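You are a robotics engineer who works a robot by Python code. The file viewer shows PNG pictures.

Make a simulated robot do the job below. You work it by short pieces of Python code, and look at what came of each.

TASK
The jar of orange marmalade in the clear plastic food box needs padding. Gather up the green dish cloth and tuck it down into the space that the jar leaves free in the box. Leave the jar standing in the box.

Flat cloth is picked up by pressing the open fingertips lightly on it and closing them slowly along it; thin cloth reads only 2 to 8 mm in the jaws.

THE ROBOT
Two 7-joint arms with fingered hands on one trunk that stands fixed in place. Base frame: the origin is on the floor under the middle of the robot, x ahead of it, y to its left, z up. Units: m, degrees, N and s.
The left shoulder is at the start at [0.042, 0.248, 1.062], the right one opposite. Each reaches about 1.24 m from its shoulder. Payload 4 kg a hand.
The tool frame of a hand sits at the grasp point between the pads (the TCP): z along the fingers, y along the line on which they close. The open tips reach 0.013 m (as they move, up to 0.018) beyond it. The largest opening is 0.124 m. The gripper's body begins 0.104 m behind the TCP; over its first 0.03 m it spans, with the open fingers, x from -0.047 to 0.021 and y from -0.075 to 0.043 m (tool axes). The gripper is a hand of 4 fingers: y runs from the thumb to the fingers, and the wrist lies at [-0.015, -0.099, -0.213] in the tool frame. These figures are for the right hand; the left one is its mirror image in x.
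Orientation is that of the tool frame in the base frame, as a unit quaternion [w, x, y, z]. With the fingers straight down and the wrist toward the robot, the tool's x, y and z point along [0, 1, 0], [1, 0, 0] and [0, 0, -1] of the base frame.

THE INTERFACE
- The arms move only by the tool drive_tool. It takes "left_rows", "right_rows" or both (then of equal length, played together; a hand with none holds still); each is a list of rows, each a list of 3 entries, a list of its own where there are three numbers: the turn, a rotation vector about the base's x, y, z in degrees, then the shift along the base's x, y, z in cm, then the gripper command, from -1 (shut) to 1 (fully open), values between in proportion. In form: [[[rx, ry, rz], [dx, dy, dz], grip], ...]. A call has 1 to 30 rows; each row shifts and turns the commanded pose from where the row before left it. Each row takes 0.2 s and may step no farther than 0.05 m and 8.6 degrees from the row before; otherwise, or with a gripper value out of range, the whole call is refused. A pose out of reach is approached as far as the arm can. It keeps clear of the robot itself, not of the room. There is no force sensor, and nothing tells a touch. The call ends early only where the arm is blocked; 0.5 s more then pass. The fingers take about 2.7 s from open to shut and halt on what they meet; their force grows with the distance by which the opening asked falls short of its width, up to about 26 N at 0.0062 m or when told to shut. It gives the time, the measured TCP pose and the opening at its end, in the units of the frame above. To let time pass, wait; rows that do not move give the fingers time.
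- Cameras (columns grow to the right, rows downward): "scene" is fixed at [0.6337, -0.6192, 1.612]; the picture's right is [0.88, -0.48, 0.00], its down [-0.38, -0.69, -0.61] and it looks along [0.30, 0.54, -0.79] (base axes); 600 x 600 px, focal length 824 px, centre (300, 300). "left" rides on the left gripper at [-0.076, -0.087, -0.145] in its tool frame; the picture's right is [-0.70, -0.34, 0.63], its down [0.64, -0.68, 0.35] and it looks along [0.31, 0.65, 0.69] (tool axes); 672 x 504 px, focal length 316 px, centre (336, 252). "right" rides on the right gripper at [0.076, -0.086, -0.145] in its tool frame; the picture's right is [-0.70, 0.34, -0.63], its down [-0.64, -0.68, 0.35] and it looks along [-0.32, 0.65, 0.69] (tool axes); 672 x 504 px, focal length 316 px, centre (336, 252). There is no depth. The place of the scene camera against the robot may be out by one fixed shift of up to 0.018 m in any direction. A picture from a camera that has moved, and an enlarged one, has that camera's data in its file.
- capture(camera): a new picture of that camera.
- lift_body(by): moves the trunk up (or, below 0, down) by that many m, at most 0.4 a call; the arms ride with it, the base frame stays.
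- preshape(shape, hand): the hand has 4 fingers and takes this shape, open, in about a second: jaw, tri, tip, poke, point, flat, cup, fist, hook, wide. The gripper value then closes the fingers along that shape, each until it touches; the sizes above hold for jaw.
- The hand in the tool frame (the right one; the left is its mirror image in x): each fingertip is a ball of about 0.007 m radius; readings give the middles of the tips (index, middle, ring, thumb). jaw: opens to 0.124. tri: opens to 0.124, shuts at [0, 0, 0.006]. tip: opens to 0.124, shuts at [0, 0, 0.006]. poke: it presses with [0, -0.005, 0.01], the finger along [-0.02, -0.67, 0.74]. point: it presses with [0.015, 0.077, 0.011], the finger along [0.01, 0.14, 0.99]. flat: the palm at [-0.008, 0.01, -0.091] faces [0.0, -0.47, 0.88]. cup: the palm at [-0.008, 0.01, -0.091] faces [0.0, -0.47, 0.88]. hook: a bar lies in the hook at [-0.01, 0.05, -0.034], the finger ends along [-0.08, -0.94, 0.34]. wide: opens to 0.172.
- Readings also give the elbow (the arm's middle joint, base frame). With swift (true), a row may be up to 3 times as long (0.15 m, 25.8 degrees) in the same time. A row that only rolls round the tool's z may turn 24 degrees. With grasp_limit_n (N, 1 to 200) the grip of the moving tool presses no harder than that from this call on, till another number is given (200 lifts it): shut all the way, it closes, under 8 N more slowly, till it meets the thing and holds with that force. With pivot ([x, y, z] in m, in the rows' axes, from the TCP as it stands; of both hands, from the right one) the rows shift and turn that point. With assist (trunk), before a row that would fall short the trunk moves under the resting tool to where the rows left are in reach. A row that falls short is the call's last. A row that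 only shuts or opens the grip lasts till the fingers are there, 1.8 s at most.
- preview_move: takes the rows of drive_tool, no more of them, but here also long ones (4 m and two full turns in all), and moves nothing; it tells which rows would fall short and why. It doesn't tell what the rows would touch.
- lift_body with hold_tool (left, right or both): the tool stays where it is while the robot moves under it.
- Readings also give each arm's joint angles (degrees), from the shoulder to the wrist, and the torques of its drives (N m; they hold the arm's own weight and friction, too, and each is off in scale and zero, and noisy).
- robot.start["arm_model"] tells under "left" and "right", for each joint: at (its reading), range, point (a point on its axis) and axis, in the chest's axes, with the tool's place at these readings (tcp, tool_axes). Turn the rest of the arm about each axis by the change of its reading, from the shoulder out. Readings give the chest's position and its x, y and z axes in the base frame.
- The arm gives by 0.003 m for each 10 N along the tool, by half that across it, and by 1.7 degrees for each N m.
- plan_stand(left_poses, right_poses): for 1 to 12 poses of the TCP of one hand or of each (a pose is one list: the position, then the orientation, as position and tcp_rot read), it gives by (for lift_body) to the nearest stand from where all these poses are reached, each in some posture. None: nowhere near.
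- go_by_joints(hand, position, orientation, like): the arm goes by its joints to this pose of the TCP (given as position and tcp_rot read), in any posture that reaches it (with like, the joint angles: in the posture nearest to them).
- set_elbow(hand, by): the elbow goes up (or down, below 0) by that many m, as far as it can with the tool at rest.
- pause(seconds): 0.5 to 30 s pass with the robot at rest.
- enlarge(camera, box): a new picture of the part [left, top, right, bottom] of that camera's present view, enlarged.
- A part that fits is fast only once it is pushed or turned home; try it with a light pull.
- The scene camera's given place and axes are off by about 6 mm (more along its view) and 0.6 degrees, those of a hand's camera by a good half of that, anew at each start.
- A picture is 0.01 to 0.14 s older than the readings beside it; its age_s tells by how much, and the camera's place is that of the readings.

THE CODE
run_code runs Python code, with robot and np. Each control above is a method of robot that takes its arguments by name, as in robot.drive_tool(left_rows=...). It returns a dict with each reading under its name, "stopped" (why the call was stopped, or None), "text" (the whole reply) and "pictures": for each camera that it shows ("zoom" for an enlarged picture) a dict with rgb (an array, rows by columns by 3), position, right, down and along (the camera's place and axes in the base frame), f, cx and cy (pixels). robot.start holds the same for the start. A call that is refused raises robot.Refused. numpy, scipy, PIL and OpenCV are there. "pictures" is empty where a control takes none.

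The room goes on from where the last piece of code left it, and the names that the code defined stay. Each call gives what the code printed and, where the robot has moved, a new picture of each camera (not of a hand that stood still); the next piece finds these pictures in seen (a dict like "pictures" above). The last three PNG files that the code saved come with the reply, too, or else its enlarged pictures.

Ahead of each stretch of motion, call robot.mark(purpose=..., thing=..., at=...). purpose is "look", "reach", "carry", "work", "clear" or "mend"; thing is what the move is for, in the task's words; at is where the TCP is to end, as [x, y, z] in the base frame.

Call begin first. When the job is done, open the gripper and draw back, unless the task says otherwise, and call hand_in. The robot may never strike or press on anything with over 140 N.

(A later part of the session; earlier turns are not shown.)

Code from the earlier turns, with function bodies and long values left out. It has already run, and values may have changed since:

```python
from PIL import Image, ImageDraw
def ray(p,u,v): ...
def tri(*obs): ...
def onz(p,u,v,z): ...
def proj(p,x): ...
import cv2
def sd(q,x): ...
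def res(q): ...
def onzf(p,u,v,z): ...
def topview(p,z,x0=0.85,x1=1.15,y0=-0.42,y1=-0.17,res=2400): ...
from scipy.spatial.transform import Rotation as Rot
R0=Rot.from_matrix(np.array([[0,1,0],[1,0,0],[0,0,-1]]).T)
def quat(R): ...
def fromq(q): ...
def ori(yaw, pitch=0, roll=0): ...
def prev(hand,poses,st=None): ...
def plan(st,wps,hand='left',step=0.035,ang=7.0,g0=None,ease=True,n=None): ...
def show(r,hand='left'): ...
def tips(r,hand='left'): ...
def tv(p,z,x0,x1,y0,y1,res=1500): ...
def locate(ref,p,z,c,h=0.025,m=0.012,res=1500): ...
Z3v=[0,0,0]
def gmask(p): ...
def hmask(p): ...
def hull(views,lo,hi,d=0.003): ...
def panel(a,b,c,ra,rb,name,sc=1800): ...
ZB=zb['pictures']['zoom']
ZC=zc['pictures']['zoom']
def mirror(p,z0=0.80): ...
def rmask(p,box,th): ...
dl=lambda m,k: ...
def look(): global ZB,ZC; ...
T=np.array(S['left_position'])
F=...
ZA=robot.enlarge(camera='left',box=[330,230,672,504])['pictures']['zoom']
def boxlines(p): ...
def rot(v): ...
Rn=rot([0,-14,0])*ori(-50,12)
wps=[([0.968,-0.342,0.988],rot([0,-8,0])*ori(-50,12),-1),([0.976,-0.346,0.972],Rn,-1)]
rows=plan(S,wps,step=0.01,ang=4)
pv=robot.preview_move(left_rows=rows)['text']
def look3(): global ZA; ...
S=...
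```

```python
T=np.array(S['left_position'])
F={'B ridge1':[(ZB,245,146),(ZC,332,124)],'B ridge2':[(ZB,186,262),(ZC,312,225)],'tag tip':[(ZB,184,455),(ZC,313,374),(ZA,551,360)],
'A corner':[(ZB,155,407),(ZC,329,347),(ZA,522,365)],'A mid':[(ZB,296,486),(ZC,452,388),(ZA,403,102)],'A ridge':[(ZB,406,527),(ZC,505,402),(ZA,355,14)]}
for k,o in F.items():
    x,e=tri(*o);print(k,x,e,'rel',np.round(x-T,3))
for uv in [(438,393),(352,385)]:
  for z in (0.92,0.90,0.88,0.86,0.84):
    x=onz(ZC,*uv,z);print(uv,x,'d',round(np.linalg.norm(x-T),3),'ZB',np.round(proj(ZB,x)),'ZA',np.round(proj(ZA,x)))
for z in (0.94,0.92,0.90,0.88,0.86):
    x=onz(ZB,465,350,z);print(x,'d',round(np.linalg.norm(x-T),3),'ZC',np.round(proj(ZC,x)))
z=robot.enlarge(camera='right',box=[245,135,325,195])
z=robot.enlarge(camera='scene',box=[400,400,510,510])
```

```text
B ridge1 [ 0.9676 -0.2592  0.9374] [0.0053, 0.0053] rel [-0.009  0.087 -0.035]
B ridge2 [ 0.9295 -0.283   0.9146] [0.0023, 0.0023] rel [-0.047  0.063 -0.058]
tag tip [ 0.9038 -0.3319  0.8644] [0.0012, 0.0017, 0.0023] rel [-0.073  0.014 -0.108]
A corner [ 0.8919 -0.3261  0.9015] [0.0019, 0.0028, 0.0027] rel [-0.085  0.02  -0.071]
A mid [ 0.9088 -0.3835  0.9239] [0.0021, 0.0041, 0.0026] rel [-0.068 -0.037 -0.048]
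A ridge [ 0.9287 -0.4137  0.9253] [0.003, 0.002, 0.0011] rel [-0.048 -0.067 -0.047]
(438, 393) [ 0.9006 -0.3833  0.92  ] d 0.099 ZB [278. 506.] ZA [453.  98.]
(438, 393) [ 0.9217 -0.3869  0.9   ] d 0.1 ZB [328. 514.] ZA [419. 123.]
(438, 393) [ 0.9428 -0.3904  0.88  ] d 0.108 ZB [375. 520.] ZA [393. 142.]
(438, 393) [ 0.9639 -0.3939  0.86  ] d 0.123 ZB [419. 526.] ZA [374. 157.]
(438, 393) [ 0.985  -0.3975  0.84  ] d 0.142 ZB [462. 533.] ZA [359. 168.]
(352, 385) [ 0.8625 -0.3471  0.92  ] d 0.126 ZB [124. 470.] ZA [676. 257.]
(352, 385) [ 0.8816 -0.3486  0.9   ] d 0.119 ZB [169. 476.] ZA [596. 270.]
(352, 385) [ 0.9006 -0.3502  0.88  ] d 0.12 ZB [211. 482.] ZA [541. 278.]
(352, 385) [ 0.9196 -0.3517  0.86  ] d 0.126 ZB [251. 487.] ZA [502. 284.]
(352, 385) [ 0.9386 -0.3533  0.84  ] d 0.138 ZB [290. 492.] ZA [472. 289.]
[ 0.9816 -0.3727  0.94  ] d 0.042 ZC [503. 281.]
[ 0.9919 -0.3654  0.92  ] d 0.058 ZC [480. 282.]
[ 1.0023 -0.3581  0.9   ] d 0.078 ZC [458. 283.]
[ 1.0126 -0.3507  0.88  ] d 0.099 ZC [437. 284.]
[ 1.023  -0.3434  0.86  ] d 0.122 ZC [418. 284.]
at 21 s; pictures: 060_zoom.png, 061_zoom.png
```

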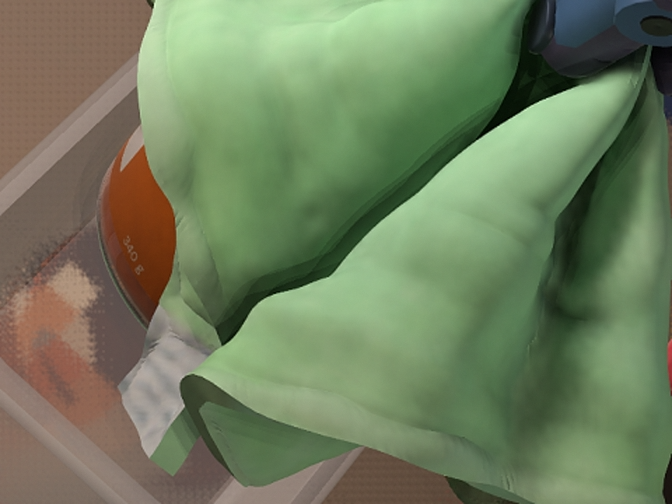

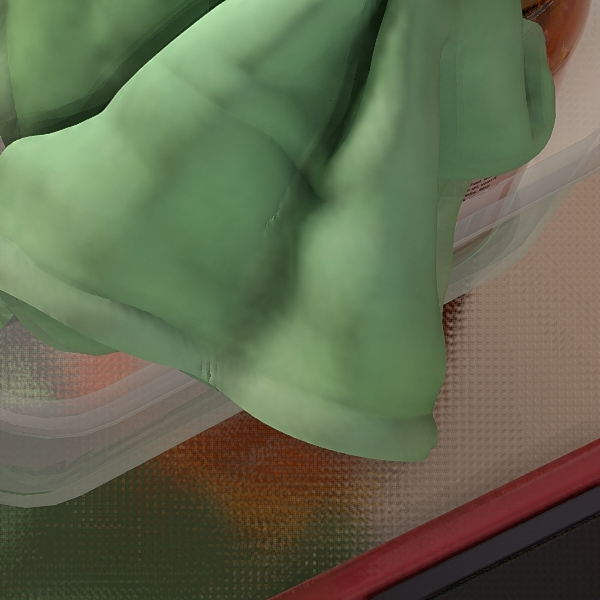

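```python
R1=rot([0,-14,0])*ori(-50,12);R2=rot([8,0,0])*R1
wps=[([0.970,-0.315,0.968],rot([4,0,0])*R1,-1),([0.960,-0.288,0.956],R2,-1),([0.955,-0.286,0.936],R2,-1)]
rows=plan(S,wps,step=0.012,ang=4)
pv=robot.preview_move(left_rows=rows)['text'];print(len(rows),pv)
if pv.startswith('every row'):
    robot.mark(purpose='carry',thing='green dish cloth',at=[0.955,-0.286,0.936])
    S=robot.drive_tool(left_rows=rows);show(S)
    look3()
```

```text
9 every row is in reach
left fingertips at the last pose, as now bent (base frame): [[0.955, -0.292, 0.931], [0.967, -0.281, 0.934], [0.974, -0.27, 0.943], [0.948, -0.275, 0.925]]
stopped None t 23.6
position [0.9548, -0.2853, 0.9358]
tcp_rot [0.075, 0.931, 0.314, 0.171]
width 0.0047
fingertips [[-0.0066, 0.0044, 0.0046], [0.0107, 0.0004, 0.0047], [0.0256, 0.0, 0.0], [-0.0025, -0.0144, 0.0075]]
joint angles [105.2, 0.3, -93.6, 61.1, 70.3, -41.5, 14.5]
joint torques [50.79, 3.13, 16.4, -0.75, -0.51, 0.25, 0.39]
elbow [0.5583, 0.2132, 1.1177]
chest [0.0087, -0.0037, 1.065] right [0.6028, -0.3956, 1.1388]
at 24 s; pictures: scene, left, 064_zoom.png, 065_zoom.png, 066_zoom.png
```

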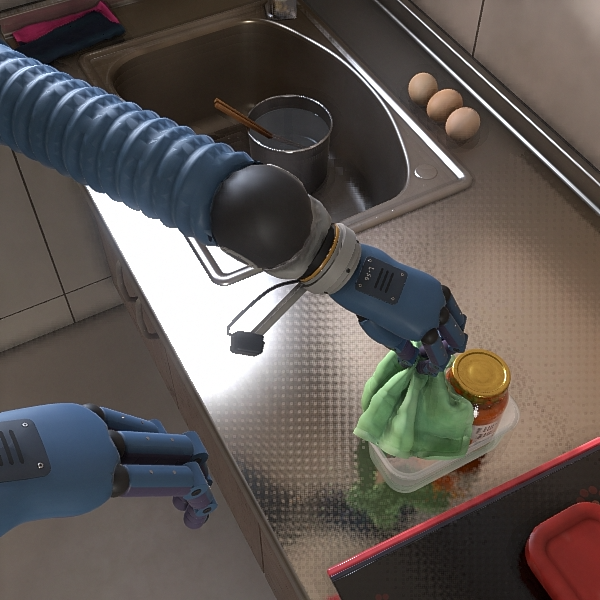

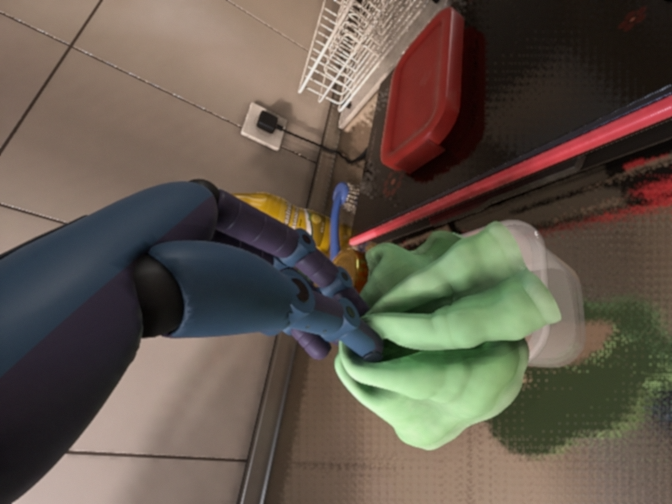

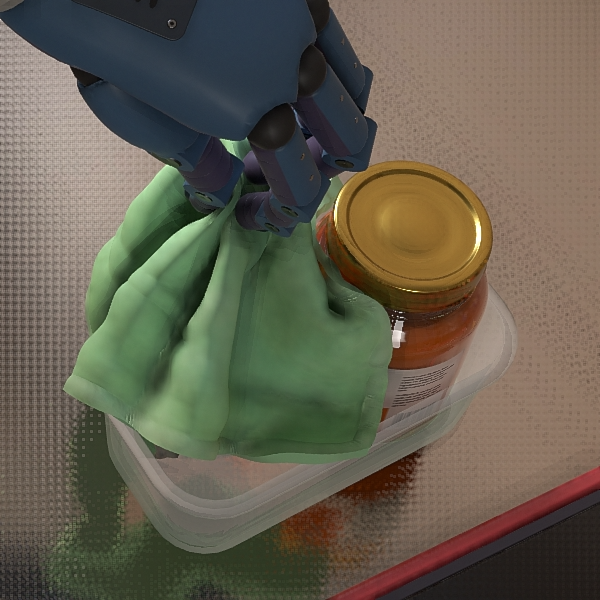

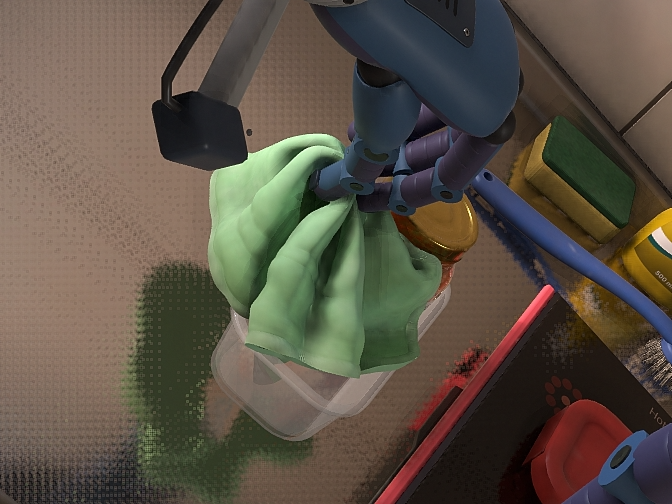

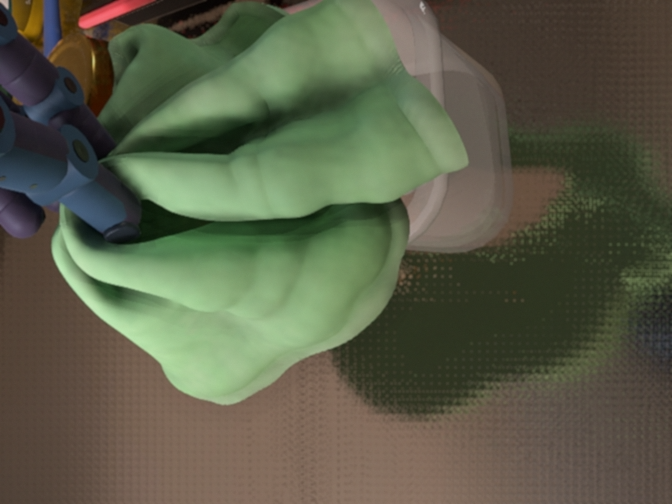

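```python
T=np.array(S['left_position'])
F={'near fold':[(ZB,65,388),(ZC,245,345),(ZA,467,162)],'A mid':[(ZB,131,421),(ZC,301,358),(ZA,396,68)],'A ridge':[(ZB,212,460),(ZC,358,377)],'far right corner':[(ZB,365,459),(ZC,418,358)],'far fold':[(ZB,388,315),(ZC,440,262),(ZA,135,26)],
'B ridge2':[(ZB,86,300),(ZC,211,262),(ZA,385,300)],'B ridge1':[(ZC,211,175),(ZA,225,403)]}
for k,o in F.items():
    x,e=tri(*o);print(k,x,e,'rel',np.round(x-T,3))
z=robot.enlarge(camera='right',box=[225,130,315,200])
z=robot.enlarge(camera='scene',box=[350,385,490,505])
```

```text
near fold [ 0.8729 -0.2956  0.8806] [0.0023, 0.003, 0.0011] rel [-0.082 -0.01  -0.055]
A mid [ 0.8856 -0.3201  0.8867] [0.0012, 0.002, 0.001] rel [-0.069 -0.035 -0.049]
A ridge [ 0.9009 -0.3482  0.8891] [0.0017, 0.0017] rel [-0.054 -0.063 -0.047]
far right corner [ 0.9542 -0.3692  0.8787] [0.0003, 0.0003] rel [-0.001 -0.084 -0.057]
far fold [ 0.9746 -0.3425  0.919 ] [0.0027, 0.0036, 0.0063] rel [ 0.02  -0.057 -0.017]
B ridge2 [ 0.9022 -0.2603  0.8727] [0.0013, 0.0035, 0.003] rel [-0.053  0.025 -0.063]
B ridge1 [ 0.9918 -0.216   0.8343] [0.0008, 0.0008] rel [ 0.037  0.069 -0.101]
at 24 s; pictures: 068_zoom.png, 069_zoom.png
```

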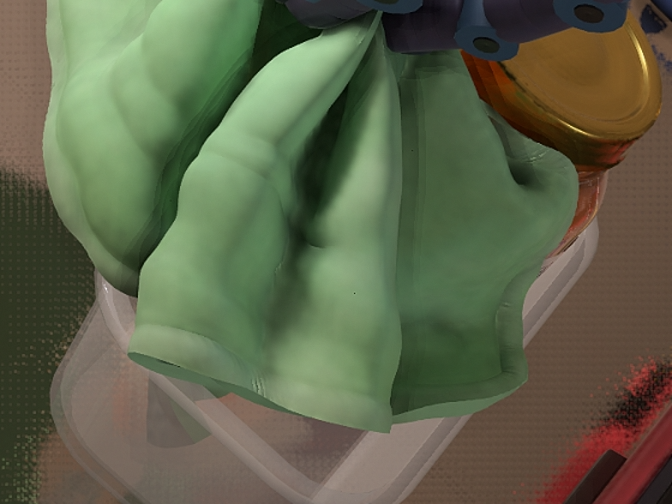

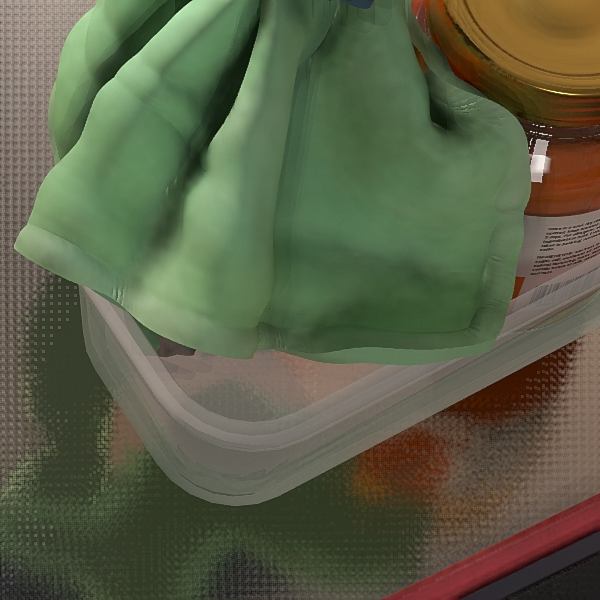

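```python
CH=[[(-0.0066,0.0044,0.0046),(-0.008,0.018,-0.015),(-0.009,0.03,-0.043),(-0.012,0.025,-0.09)],
[(0.0107,0.001,0.005),(0.01,0.025,-0.008),(0.01,0.042,-0.036),(0.01,0.03,-0.085)],
[(0.0256,0,0),(0.027,0.024,-0.012),(0.028,0.037,-0.04),(0.03,0.025,-0.085)],
[(-0.0025,-0.0144,0.0075),(-0.003,-0.009,-0.022),(-0.004,-0.013,-0.062),(-0.005,-0.03,-0.1)]]
def chainpts(CH): return np.vstack([np.linspace(c[i],c[i+1],6) for c in CH for i in range(len(c)-1)])
HP=chainpts(CH)
BOX=[0.9655,-0.3195,0.0,0.0804,0.0453,0.026];JAR=np.array([1.003,-0.3185])
def clear(p,R,HP=HP,rad=0.009):
    W=np.array(p)+R.apply(HP)
    rj=np.linalg.norm(W[:,:2]-JAR,axis=1)
    dj=np.minimum(np.hypot(np.maximum(rj-0.035,0),np.maximum(W[:,2]-0.9,0)),np.hypot(np.maximum(rj-0.03,0),np.maximum(W[:,2]-0.922,0)))-rad
    s=np.array([sd(BOX,w) for w in W]);mid=-0.003-np.maximum(0.865-W[:,2],0)*0.11
    db=np.hypot(np.maximum(np.abs(s-mid)-0.003,0),np.maximum(W[:,2]-0.865,0))-rad
    return round(dj.min(),4),round(db.min(),4)
im=ZB['rgb'].copy();im2=ZC['rgb'].copy()
for w in T+fromq(S['left_tcp_rot']).apply(HP):
    cv2.circle(im,tuple(np.int32(proj(ZB,w)).tolist()),2,(255,0,0),-1);cv2.circle(im2,tuple(np.int32(proj(ZC,w)).tolist()),2,(255,0,0),-1)
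Image.fromarray(np.hstack([im[:504],im2])).save('a.png')
print('now',clear(T,R2))
R3=rot([0,0,15])*R2
for p,R in [([0.96,-0.262,0.925],R3),([0.96,-0.26,0.905],R3),([0.955,-0.262,0.90],R3),([0.945,-0.285,0.90],R3),([0.935,-0.31,0.90],ori(-50,15)),([0.93,-0.33,0.90],ori(-55,12))]: print(p,clear(p,R))
best=[]
for yaw in (-30,-45,-60,-75):
  for pit in (5,12,20):
    for rol in (-8,0,8):
      for x in np.arange(0.912,0.94,0.004):
        for y in np.arange(-0.336,-0.31,0.004):
            c=clear([x,y,0.835],ori(yaw,pit,rol),HP[::2]);best.append((min(c),yaw,pit,rol,round(x,3),round(y,3)))
best.sort(reverse=True)
for yaw in (-30,-45,-60,-75): print([b for b in best if b[1]==yaw][:3])
```

```text
now (np.float64(0.0165), np.float64(0.0506))
[0.96, -0.262, 0.925] (np.float64(0.021), np.float64(0.0436))
[0.96, -0.26, 0.905] (np.float64(0.0139), np.float64(0.0266))
[0.955, -0.262, 0.9] (np.float64(0.0124), np.float64(0.0214))
[0.945, -0.285, 0.9] (np.float64(0.0038), np.float64(0.0148))
[0.935, -0.31, 0.9] (np.float64(-0.0037), np.float64(0.0237))
[0.93, -0.33, 0.9] (np.float64(0.0015), np.float64(0.0286))
[(np.float64(0.0033), -30, 20, 8, np.float64(0.928), np.float64(-0.32)), (np.float64(0.0028), -30, 20, 8, np.float64(0.928), np.float64(-0.324)), (np.float64(0.0027), -30, 20, 8, np.float64(0.928), np.float64(-0.328))]
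[(np.float64(0.0019), -45, 5, 8, np.float64(0.92), np.float64(-0.324)), (np.float64(0.0018), -45, 20, 8, np.float64(0.924), np.float64(-0.316)), (np.float64(0.0018), -45, 20, 8, np.float64(0.924), np.float64(-0.32))]
[(np.float64(0.0056), -60, 20, 0, np.float64(0.92), np.float64(-0.328)), (np.float64(0.0055), -60, 5, 8, np.float64(0.92), np.float64(-0.316)), (np.float64(0.0052), -60, 20, 0, np.float64(0.92), np.float64(-0.324))]
[(np.float64(0.0086), -75, 20, 0, np.float64(0.92), np.float64(-0.32)), (np.float64(0.0077), -75, 20, 8, np.float64(0.924), np.float64(-0.32)), (np.float64(0.0074), -75, 12, 8, np.float64(0.92), np.float64(-0.316))]
at 24 s; pictures: a.png
```

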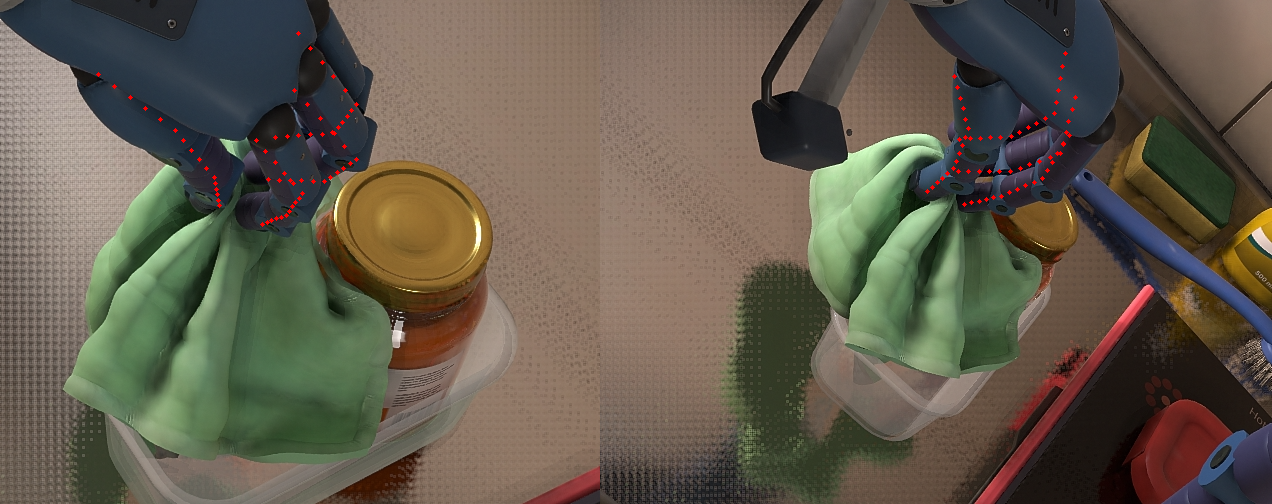

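```python
for c,xx in zip(CH[:3],(-0.012,0.01,0.03)): c[3]=(xx,0.038,-0.085)
HP=chainpts(CH)
wps=[([0.960,-0.264,0.930],rot([0,0,10])*R2,-1),([0.959,-0.260,0.908],R3,-1)]
rows=plan(S,wps,step=0.01,ang=4)
pv=robot.preview_move(left_rows=rows)['text'];print(len(rows),pv)
if pv.startswith('every row'):
    robot.mark(purpose='work',thing='green dish cloth',at=[0.959,-0.26,0.908])
    S=robot.drive_tool(left_rows=rows);show(S)
    look3()
```

```text
6 every row is in reach
left fingertips at the last pose, as now bent (base frame): [[0.961, -0.267, 0.903], [0.968, -0.252, 0.907], [0.973, -0.241, 0.915], [0.95, -0.252, 0.897]]
stopped None t 25.3
position [0.9599, -0.2589, 0.9064]
tcp_rot [0.047, 0.883, 0.432, 0.18]
width 0.0046
fingertips [[-0.0066, 0.0044, 0.0046], [0.0117, 0.0016, 0.0053], [0.0256, 0.0, 0.0], [-0.0025, -0.0144, 0.0075]]
joint angles [105.9, 0.0, -98.0, 63.5, 57.1, -48.5, 37.3]
joint torques [50.21, 3.69, 17.22, -0.83, -0.77, -0.03, 0.48]
elbow [0.5583, 0.2109, 1.1192]
chest [0.0087, -0.0038, 1.0649] right [0.6028, -0.3956, 1.1388]
at 25 s; pictures: scene, left, 072_zoom.png, 073_zoom.png, 074_zoom.png
```

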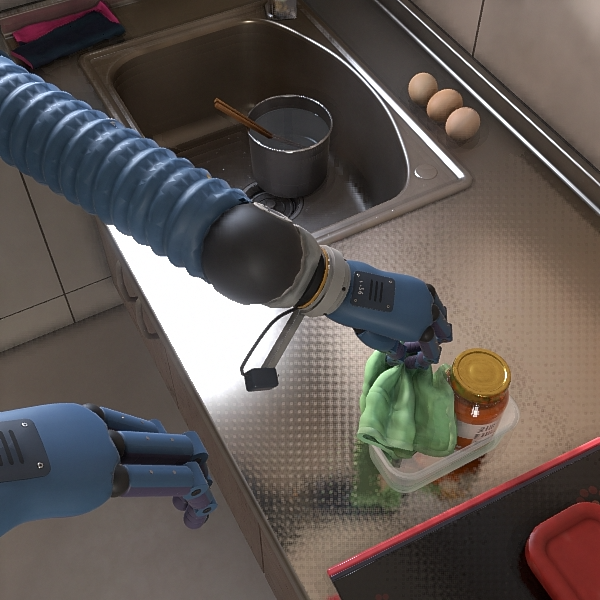

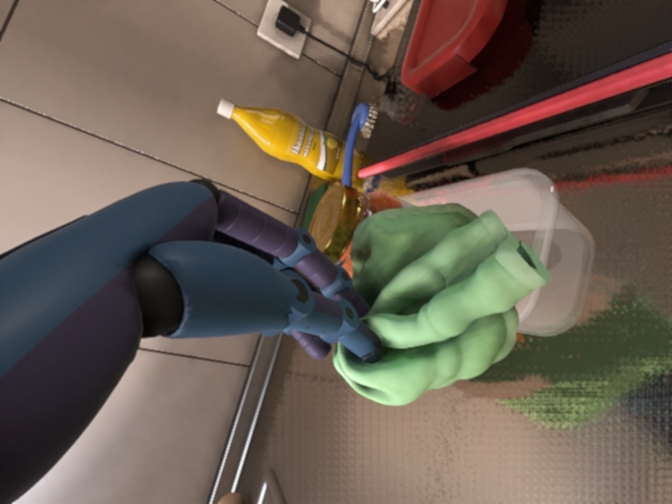

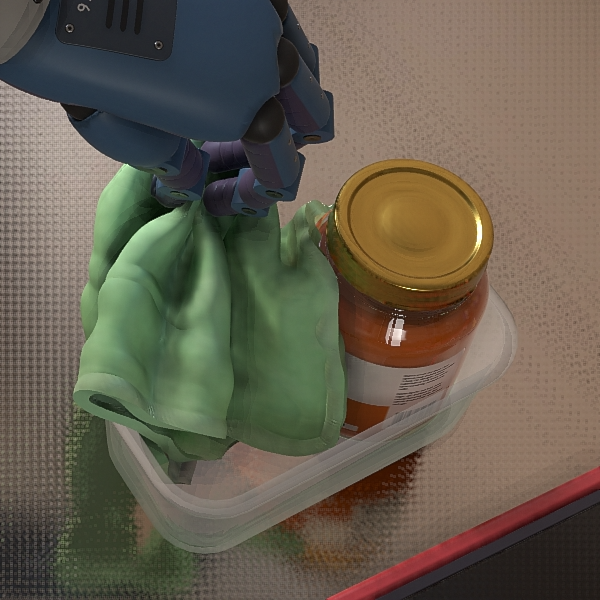

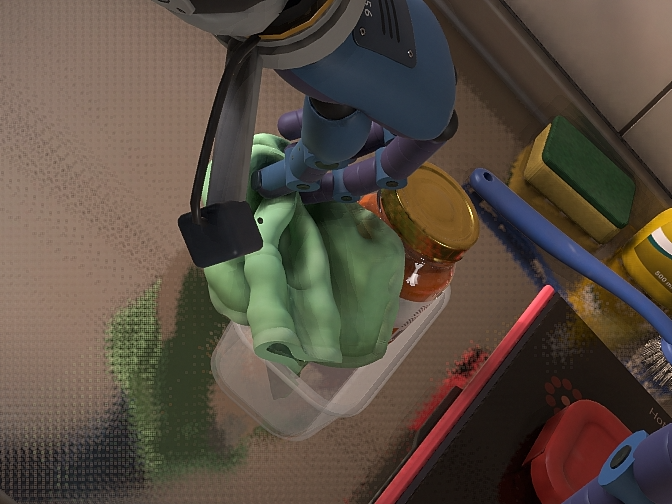

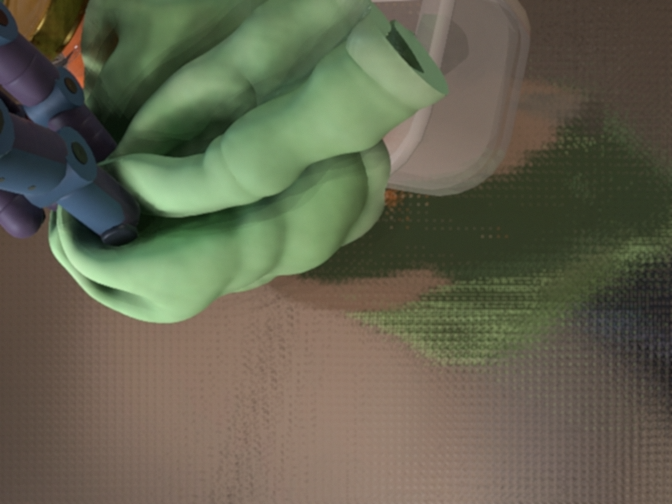

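```python
T=np.array(S['left_position']);PL=seen['left']
F={'near fold':[(ZB,75,402),(ZC,255,352),(PL,549,280)],'A mid':[(ZB,152,425),(ZC,303,358),(PL,510,236)],'A ridge':[(ZB,226,436),(ZC,340,362),(PL,495,212)],'far right hem':[(ZB,320,450),(ZC,378,362),(PL,455,203)],'far hem':[(ZB,335,290),(ZC,402,255),(PL,355,240)],
'B ridge2':[(ZB,82,305),(ZC,210,295),(PL,510,352)]}
for k,o in F.items():
    x,e=tri(*o);print(k,x,e,'rel',np.round(x-T,3))
z=robot.enlarge(camera='left',box=[380,160,600,350])
z=robot.enlarge(camera='scene',box=[350,345,500,495])
```

```text
near fold [ 0.8729 -0.3021  0.8816] [0.0019, 0.0023, 0.0009] rel [-0.087 -0.043 -0.025]
A mid [ 0.8944 -0.3214  0.8789] [0.0007, 0.002, 0.0016] rel [-0.066 -0.062 -0.027]
A ridge [ 0.9156 -0.337   0.8723] [0.003, 0.0013, 0.0019] rel [-0.044 -0.078 -0.034]
far right hem [ 0.9502 -0.3525  0.8616] [0.0008, 0.0037, 0.0039] rel [-0.01  -0.094 -0.045]
far hem [ 0.9732 -0.3172  0.9108] [0.0029, 0.0068, 0.0091] rel [ 0.013 -0.058  0.004]
B ridge2 [ 0.8959 -0.267   0.8674] [0.0085, 0.0037, 0.0058] rel [-0.064 -0.008 -0.039]
at 25 s; pictures: 076_zoom.png, 077_zoom.png
```

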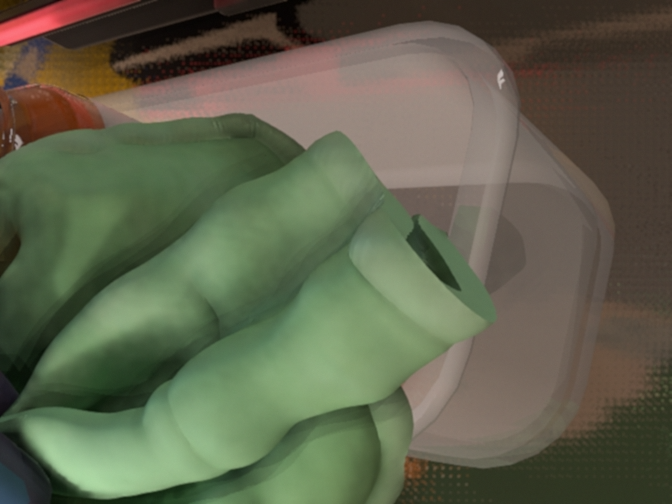

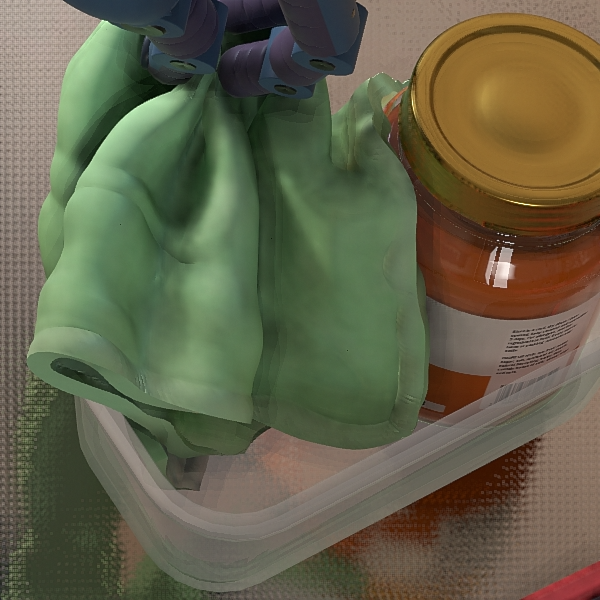

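```python
e=(R3*R0.inv()).as_euler('ZYX',degrees=True);print('R3 yaw,pitch,roll',e[0],-e[1],e[2])
def clear(p,R,HP=None,rad=0.009):
    HP=globals()['HP'] if HP is None else HP
    W=np.array(p)+R.apply(HP)
    rj=np.linalg.norm(W[:,:2]-JAR,axis=1)
    dj=np.minimum(np.hypot(np.maximum(rj-0.035,0),np.maximum(W[:,2]-0.9,0)),np.hypot(np.maximum(rj-0.03,0),np.maximum(W[:,2]-0.922,0)))-rad
    e=np.abs(W[:,:2]-BOX[:2])-[BOX[3]-BOX[5],BOX[4]-BOX[5]]
    s=np.linalg.norm(np.maximum(e,0),axis=1)+np.minimum(e.max(1),0)-BOX[5];mid=-0.003-np.maximum(0.865-W[:,2],0)*0.11
    db=np.hypot(np.maximum(np.abs(s-mid)-0.003,0),np.maximum(W[:,2]-0.865,0))-rad
    return round(float(dj.min()),4),round(float(db.min()),4)
for zt in (0.85,0.84):
  for yaw in (-25,-35,-45,-55):
    best=[]
    for pit in (12,20,28):
      for rol in (0,8,16):
        R=ori(yaw,pit,rol)
        for x in np.arange(0.912,0.945,0.003):
          for y in np.arange(-0.336,-0.305,0.003):
            best.append((min(clear([x,y,zt],R)),yaw,pit,rol,round(float(x),3),round(float(y),3)))
    best.sort(reverse=True);print(zt,best[:3])
```

```text
R3 yaw,pitch,roll -39.722925109795504 14.247764441219108 16.358184639402538
0.85 [(0.0072, -25, 20, 16, 0.927, -0.321), (0.0072, -25, 20, 16, 0.927, -0.324), (0.0071, -25, 28, 8, 0.93, -0.324)]
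0.85 [(0.0064, -35, 20, 8, 0.924, -0.321), (0.0063, -35, 20, 16, 0.927, -0.318), (0.0063, -35, 20, 16, 0.927, -0.321)]
0.85 [(0.006, -45, 28, 0, 0.924, -0.315), (0.0057, -45, 28, 0, 0.924, -0.318), (0.0057, -45, 12, 16, 0.921, -0.315)]
0.85 [(0.0068, -55, 28, 0, 0.921, -0.318), (0.0068, -55, 28, 0, 0.921, -0.321), (0.0068, -55, 28, 0, 0.921, -0.324)]
0.84 [(0.0049, -25, 20, 16, 0.93, -0.321), (0.0049, -25, 20, 16, 0.93, -0.324), (0.0043, -25, 28, 8, 0.933, -0.321)]
0.84 [(0.0039, -35, 20, 16, 0.93, -0.318), (0.0039, -35, 12, 16, 0.924, -0.318), (0.0039, -35, 12, 16, 0.924, -0.321)]
0.84 [(0.0041, -45, 12, 16, 0.924, -0.315), (0.0041, -45, 12, 16, 0.924, -0.318), (0.0041, -45, 12, 16, 0.924, -0.321)]
0.84 [(0.0057, -55, 12, 8, 0.921, -0.321), (0.0054, -55, 12, 8, 0.921, -0.324), (0.0053, -55, 20, 8, 0.924, -0.327)]
at 25 s; pictures: none, as the robot has not moved
```

```python
def check(st,rows,HP=None,hand='left'):
    p=np.array(st[hand+'_position']);R=fromq(st[hand+'_tcp_rot']);out=[]
    for r in rows:
        p=p+np.array(r[1])/100;R=rot(r[0])*R;out.append(clear(p,R,HP))
    return out
Ra=rot([11,0,0])*R3
wps=[([0.953,-0.262,0.897],Ra,-1),([0.931,-0.29,0.89],Ra,-1),([0.925,-0.313,0.875],ori(-38,16,18),-1),([0.926,-0.318,0.852],ori(-38,16,16),-1)]
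rows=plan(S,wps,step=0.01,ang=4)
ck=check(S,rows);print(ck)
pv=robot.preview_move(left_rows=rows)['text'];print(len(rows),pv)
if pv.startswith('every row') and np.min(ck)>0.003:
    robot.mark(purpose='work',thing='green dish cloth',at=[0.926,-0.318,0.852])
    S=robot.drive_tool(left_rows=rows);show(S)
    look3()
```

```text
[(0.0135, 0.026), (0.0117, 0.0237), (0.0093, 0.0209), (0.0066, 0.0178), (0.0057, 0.015), (0.0061, 0.0121), (0.0089, 0.0078), (0.0104, 0.0052), (0.0093, 0.0098), (0.008, 0.013), (0.0072, 0.0097), (0.0065, 0.0079), (0.0058, 0.0079), (0.0052, 0.0075)]
14 every row is in reach
left fingertips at the last pose, as now bent (base frame): [[0.927, -0.326, 0.849], [0.935, -0.311, 0.853], [0.939, -0.299, 0.861], [0.916, -0.311, 0.842]]
stopped None t 28.5
position [0.9262, -0.3191, 0.8544]
tcp_rot [0.065, 0.872, 0.449, 0.185]
width 0.0046
fingertips [[-0.0066, 0.0044, 0.0046], [0.0113, 0.0025, 0.0063], [0.0256, 0.0, 0.0], [-0.0015, -0.0156, 0.0081]]
joint angles [98.4, -4.0, -93.1, 64.0, 43.2, -52.7, 45.1]
joint torques [47.92, 0.21, 17.18, 2.45, -0.68, 0.06, 0.49]
elbow [0.5603, 0.1765, 1.0592]
chest [0.0085, -0.0046, 1.0668] right [0.6029, -0.3955, 1.1387]
at 29 s; pictures: scene, left, 080_zoom.png, 081_zoom.png, 082_zoom.png
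```

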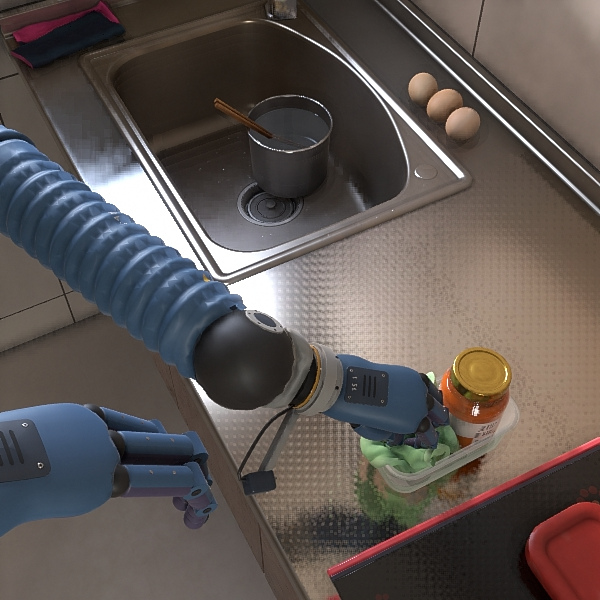

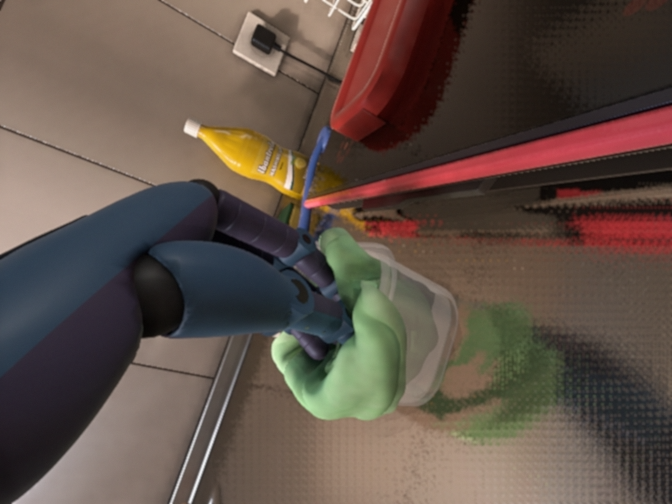

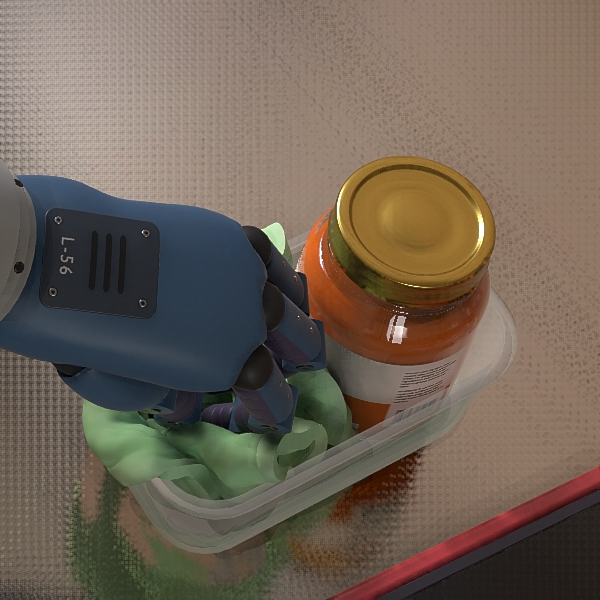

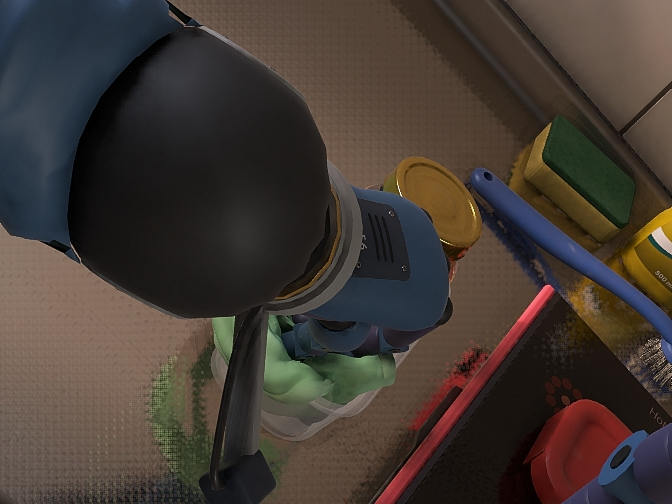

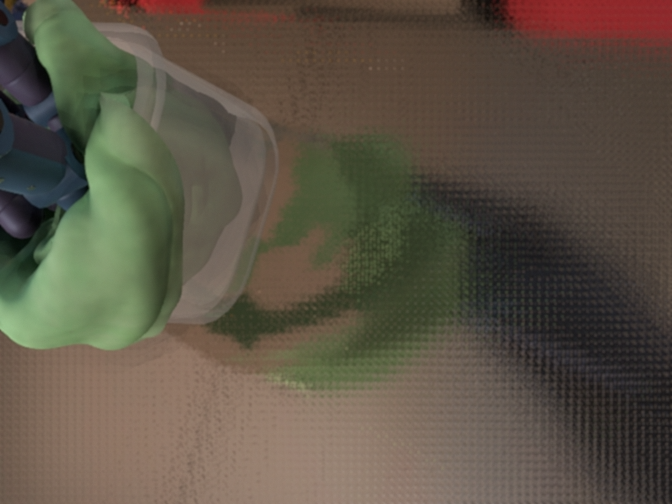

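```python
wps=[([0.926,-0.319,0.838],ori(-42,13,16),-1)]
rows=plan(S,wps,step=0.005,ang=3)
ck=check(S,rows);print(ck)
pv=robot.preview_move(left_rows=rows)['text'];print(len(rows),pv)
if pv.startswith('every row') and np.min(ck)>0.0015:
    robot.mark(purpose='work',thing='green dish cloth',at=[0.926,-0.319,0.838])
    S=robot.drive_tool(left_rows=rows);show(S)
    look();ZA=robot.enlarge(camera='left',box=[230,200,510,450])['pictures']['zoom']
```

```text
[(0.0047, 0.0087), (0.0042, 0.0071), (0.0037, 0.0053), (0.0035, 0.0042)]
4 every row is in reach
left fingertips at the last pose, as now bent (base frame): [[0.926, -0.326, 0.832], [0.936, -0.312, 0.835], [0.94, -0.3, 0.844], [0.917, -0.31, 0.826]]
stopped None t 30.2
position [0.9249, -0.3188, 0.8397]
tcp_rot [0.047, 0.894, 0.411, 0.171]
width 0.0047
fingertips [[-0.0066, 0.0044, 0.0046], [0.0109, 0.0018, 0.005], [0.0256, 0.0, 0.0], [-0.0022, -0.0155, 0.0079]]
joint angles [97.8, -4.2, -92.8, 62.1, 48.9, -50.4, 36.9]
joint torques [44.16, -2.49, 13.13, 3.7, 0.01, -0.32, 0.61]
elbow [0.5557, 0.1744, 1.0533]
chest [0.0082, -0.0045, 1.0669] right [0.6028, -0.3955, 1.1387]
at 30 s; pictures: scene, left, 086_zoom.png, 087_zoom.png, 088_zoom.png
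```

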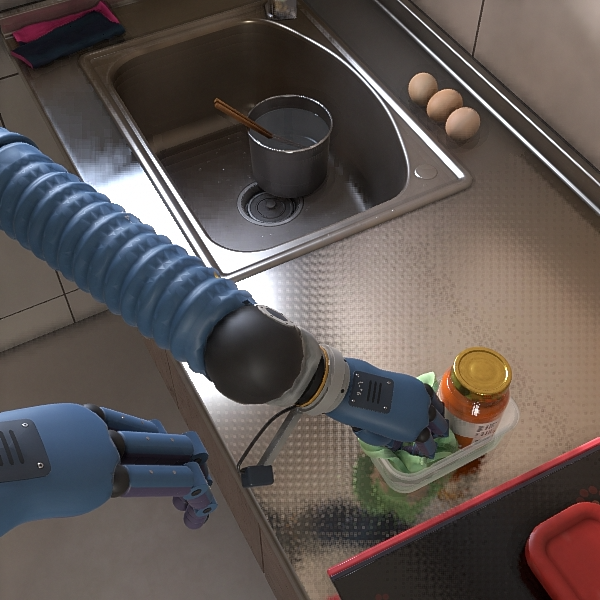

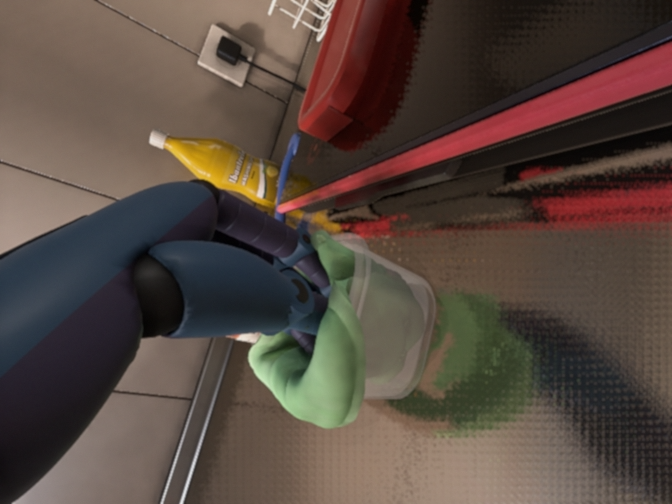

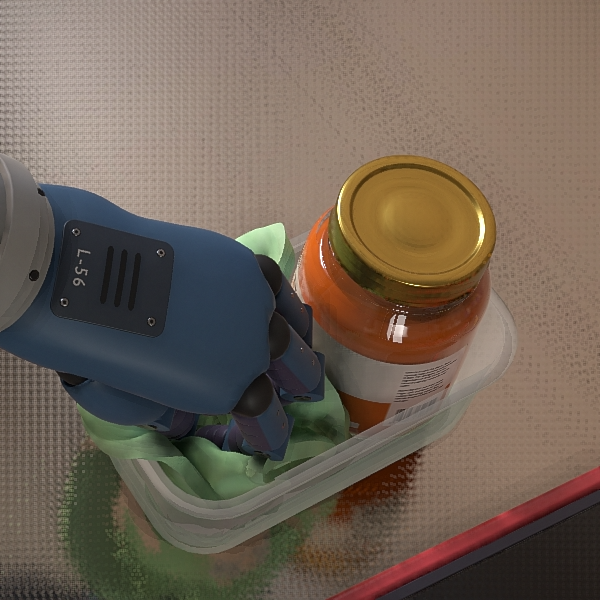

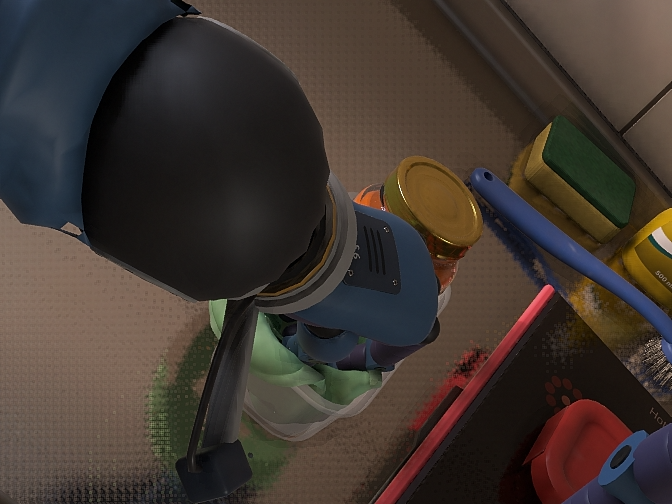

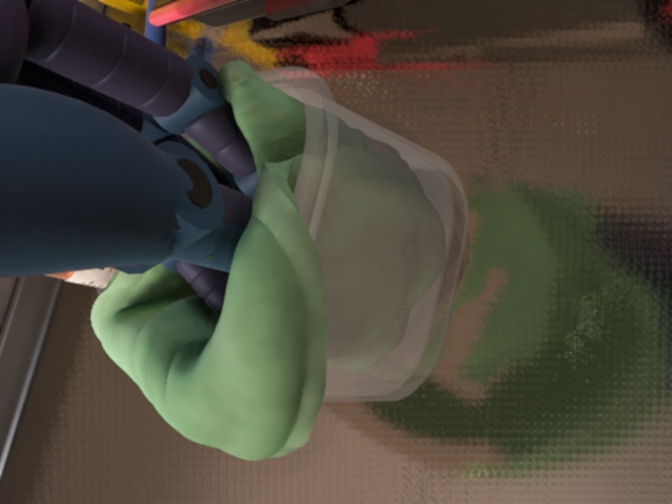

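```python
def G(w): return -1+2*w/0.124
Rc=fromq(S['left_tcp_rot'])
rows=[[Z3v,[-0.05,0.05,0.15],G(0.012)],[Z3v,[-0.05,0.05,0.2],G(0.02)],[Z3v,[-0.05,0.05,0.2],G(0.022)],[Z3v,[0,0,0.2],G(0.022)]]
st=dict(S);st['left_position']=np.array(S['left_position'])+np.sum([r[1] for r in rows],0)/100
rows+=plan(st,[([0.92,-0.316,0.875],Rc,G(0.028)),([0.918,-0.305,0.935],ori(-55,12,8),G(0.035))],step=0.012,ang=4,g0=G(0.022))
ck=check(S,rows);print(ck)
pv=robot.preview_move(left_rows=rows)['text'];print(len(rows),pv)
if pv.startswith('every row'):
    robot.mark(purpose='clear',thing='green dish cloth',at=[0.918,-0.305,0.935])
    S=robot.drive_tool(left_rows=rows);show(S)
    look();ZA=robot.enlarge(camera='left',box=[330,230,672,504])['pictures']['zoom']
```

```text
[(0.005, 0.0045), (0.0055, 0.0049), (0.006, 0.005), (0.006, 0.0059), (0.0069, 0.0076), (0.008, 0.0082), (0.0094, 0.0095), (0.0114, 0.012), (0.0149, 0.0203), (0.0173, 0.0311), (0.0228, 0.0406), (0.0276, 0.0472), (0.0314, 0.0523)]
13 every row is in reach
left fingertips at the last pose, as now bent (base frame): [[0.917, -0.313, 0.928], [0.929, -0.301, 0.93], [0.938, -0.29, 0.937], [0.91, -0.295, 0.922]]
stopped None t 33.5
position [0.9188, -0.3059, 0.9346]
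tcp_rot [0.079, 0.942, 0.31, 0.097]
width 0.0352
fingertips [[-0.008, 0.024, 0.0053], [0.0091, 0.0247, 0.0051], [0.0255, 0.025, -0.0002], [0.0001, -0.0251, 0.0072]]
joint angles [100.2, -0.2, -83.8, 61.6, 72.1, -48.3, 10.8]
joint torques [50.75, 0.41, 16.96, 2.67, -0.52, 0.31, 0.5]
elbow [0.5612, 0.2104, 1.0784]
chest [0.0077, -0.005, 1.0661] right [0.6029, -0.3954, 1.1388]
at 34 s; pictures: scene, left, 092_zoom.png, 093_zoom.png, 094_zoom.png
```

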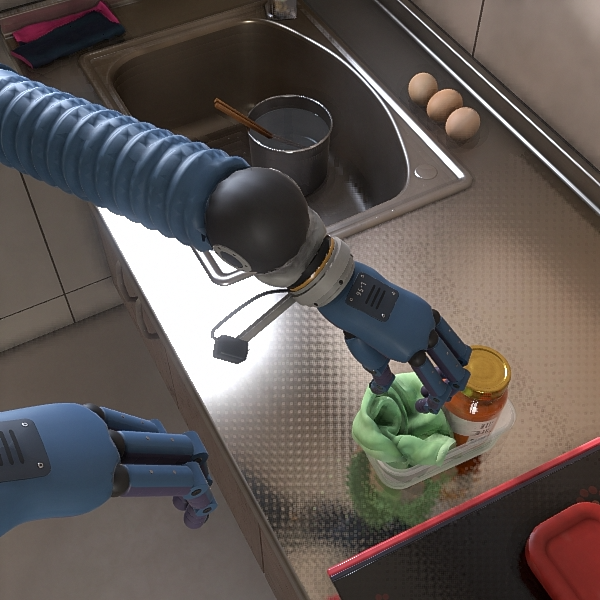

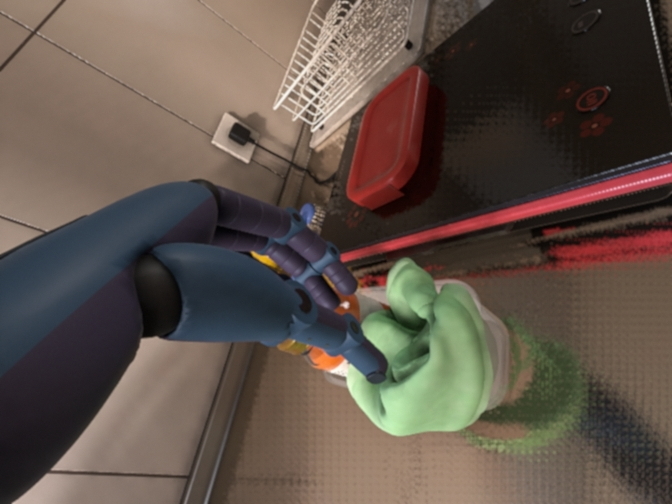

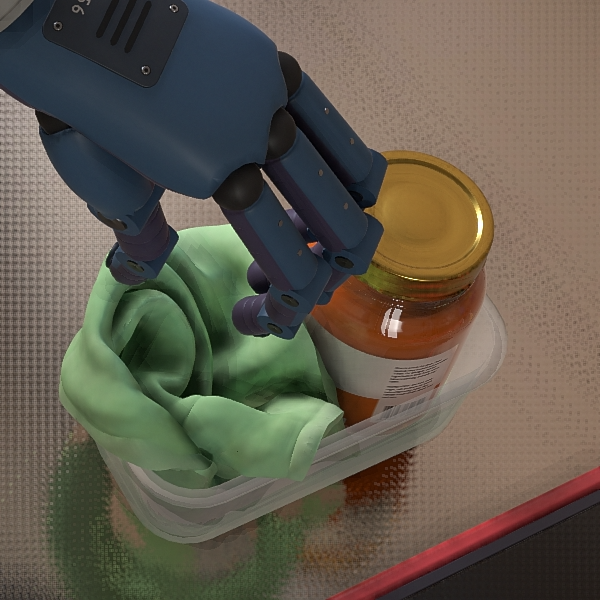

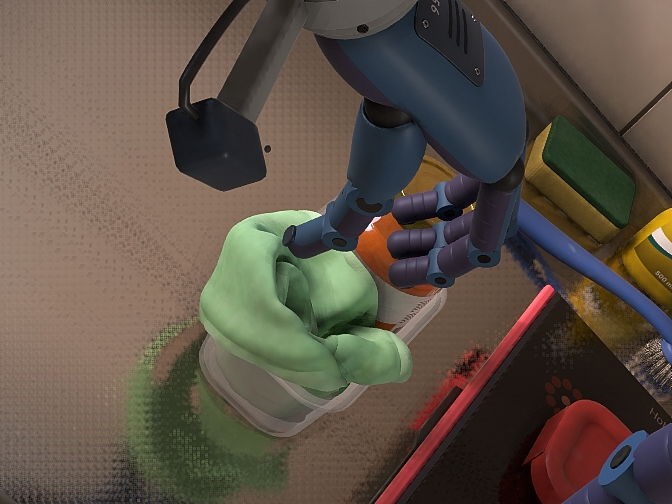

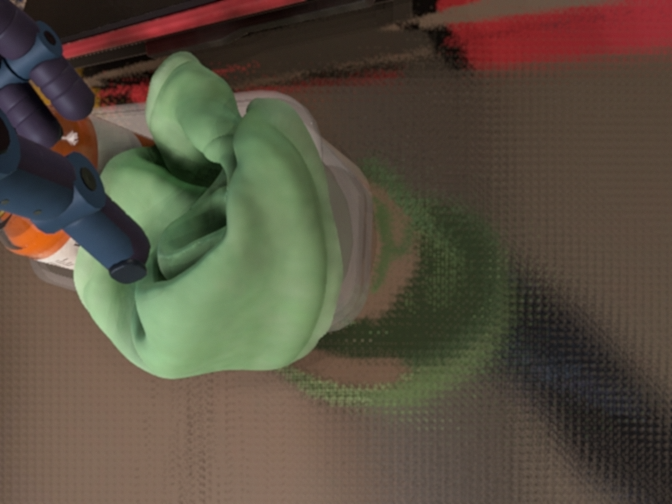

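```python
ZB=robot.enlarge(camera='scene',box=[345,360,495,510])['pictures']['zoom']
ZC=robot.enlarge(camera='right',box=[220,112,320,197])['pictures']['zoom']
ZA=robot.enlarge(camera='left',box=[310,240,550,450])['pictures']['zoom']
```

```text
at 34 s; pictures: 096_zoom.png, 097_zoom.png, 098_zoom.png
```

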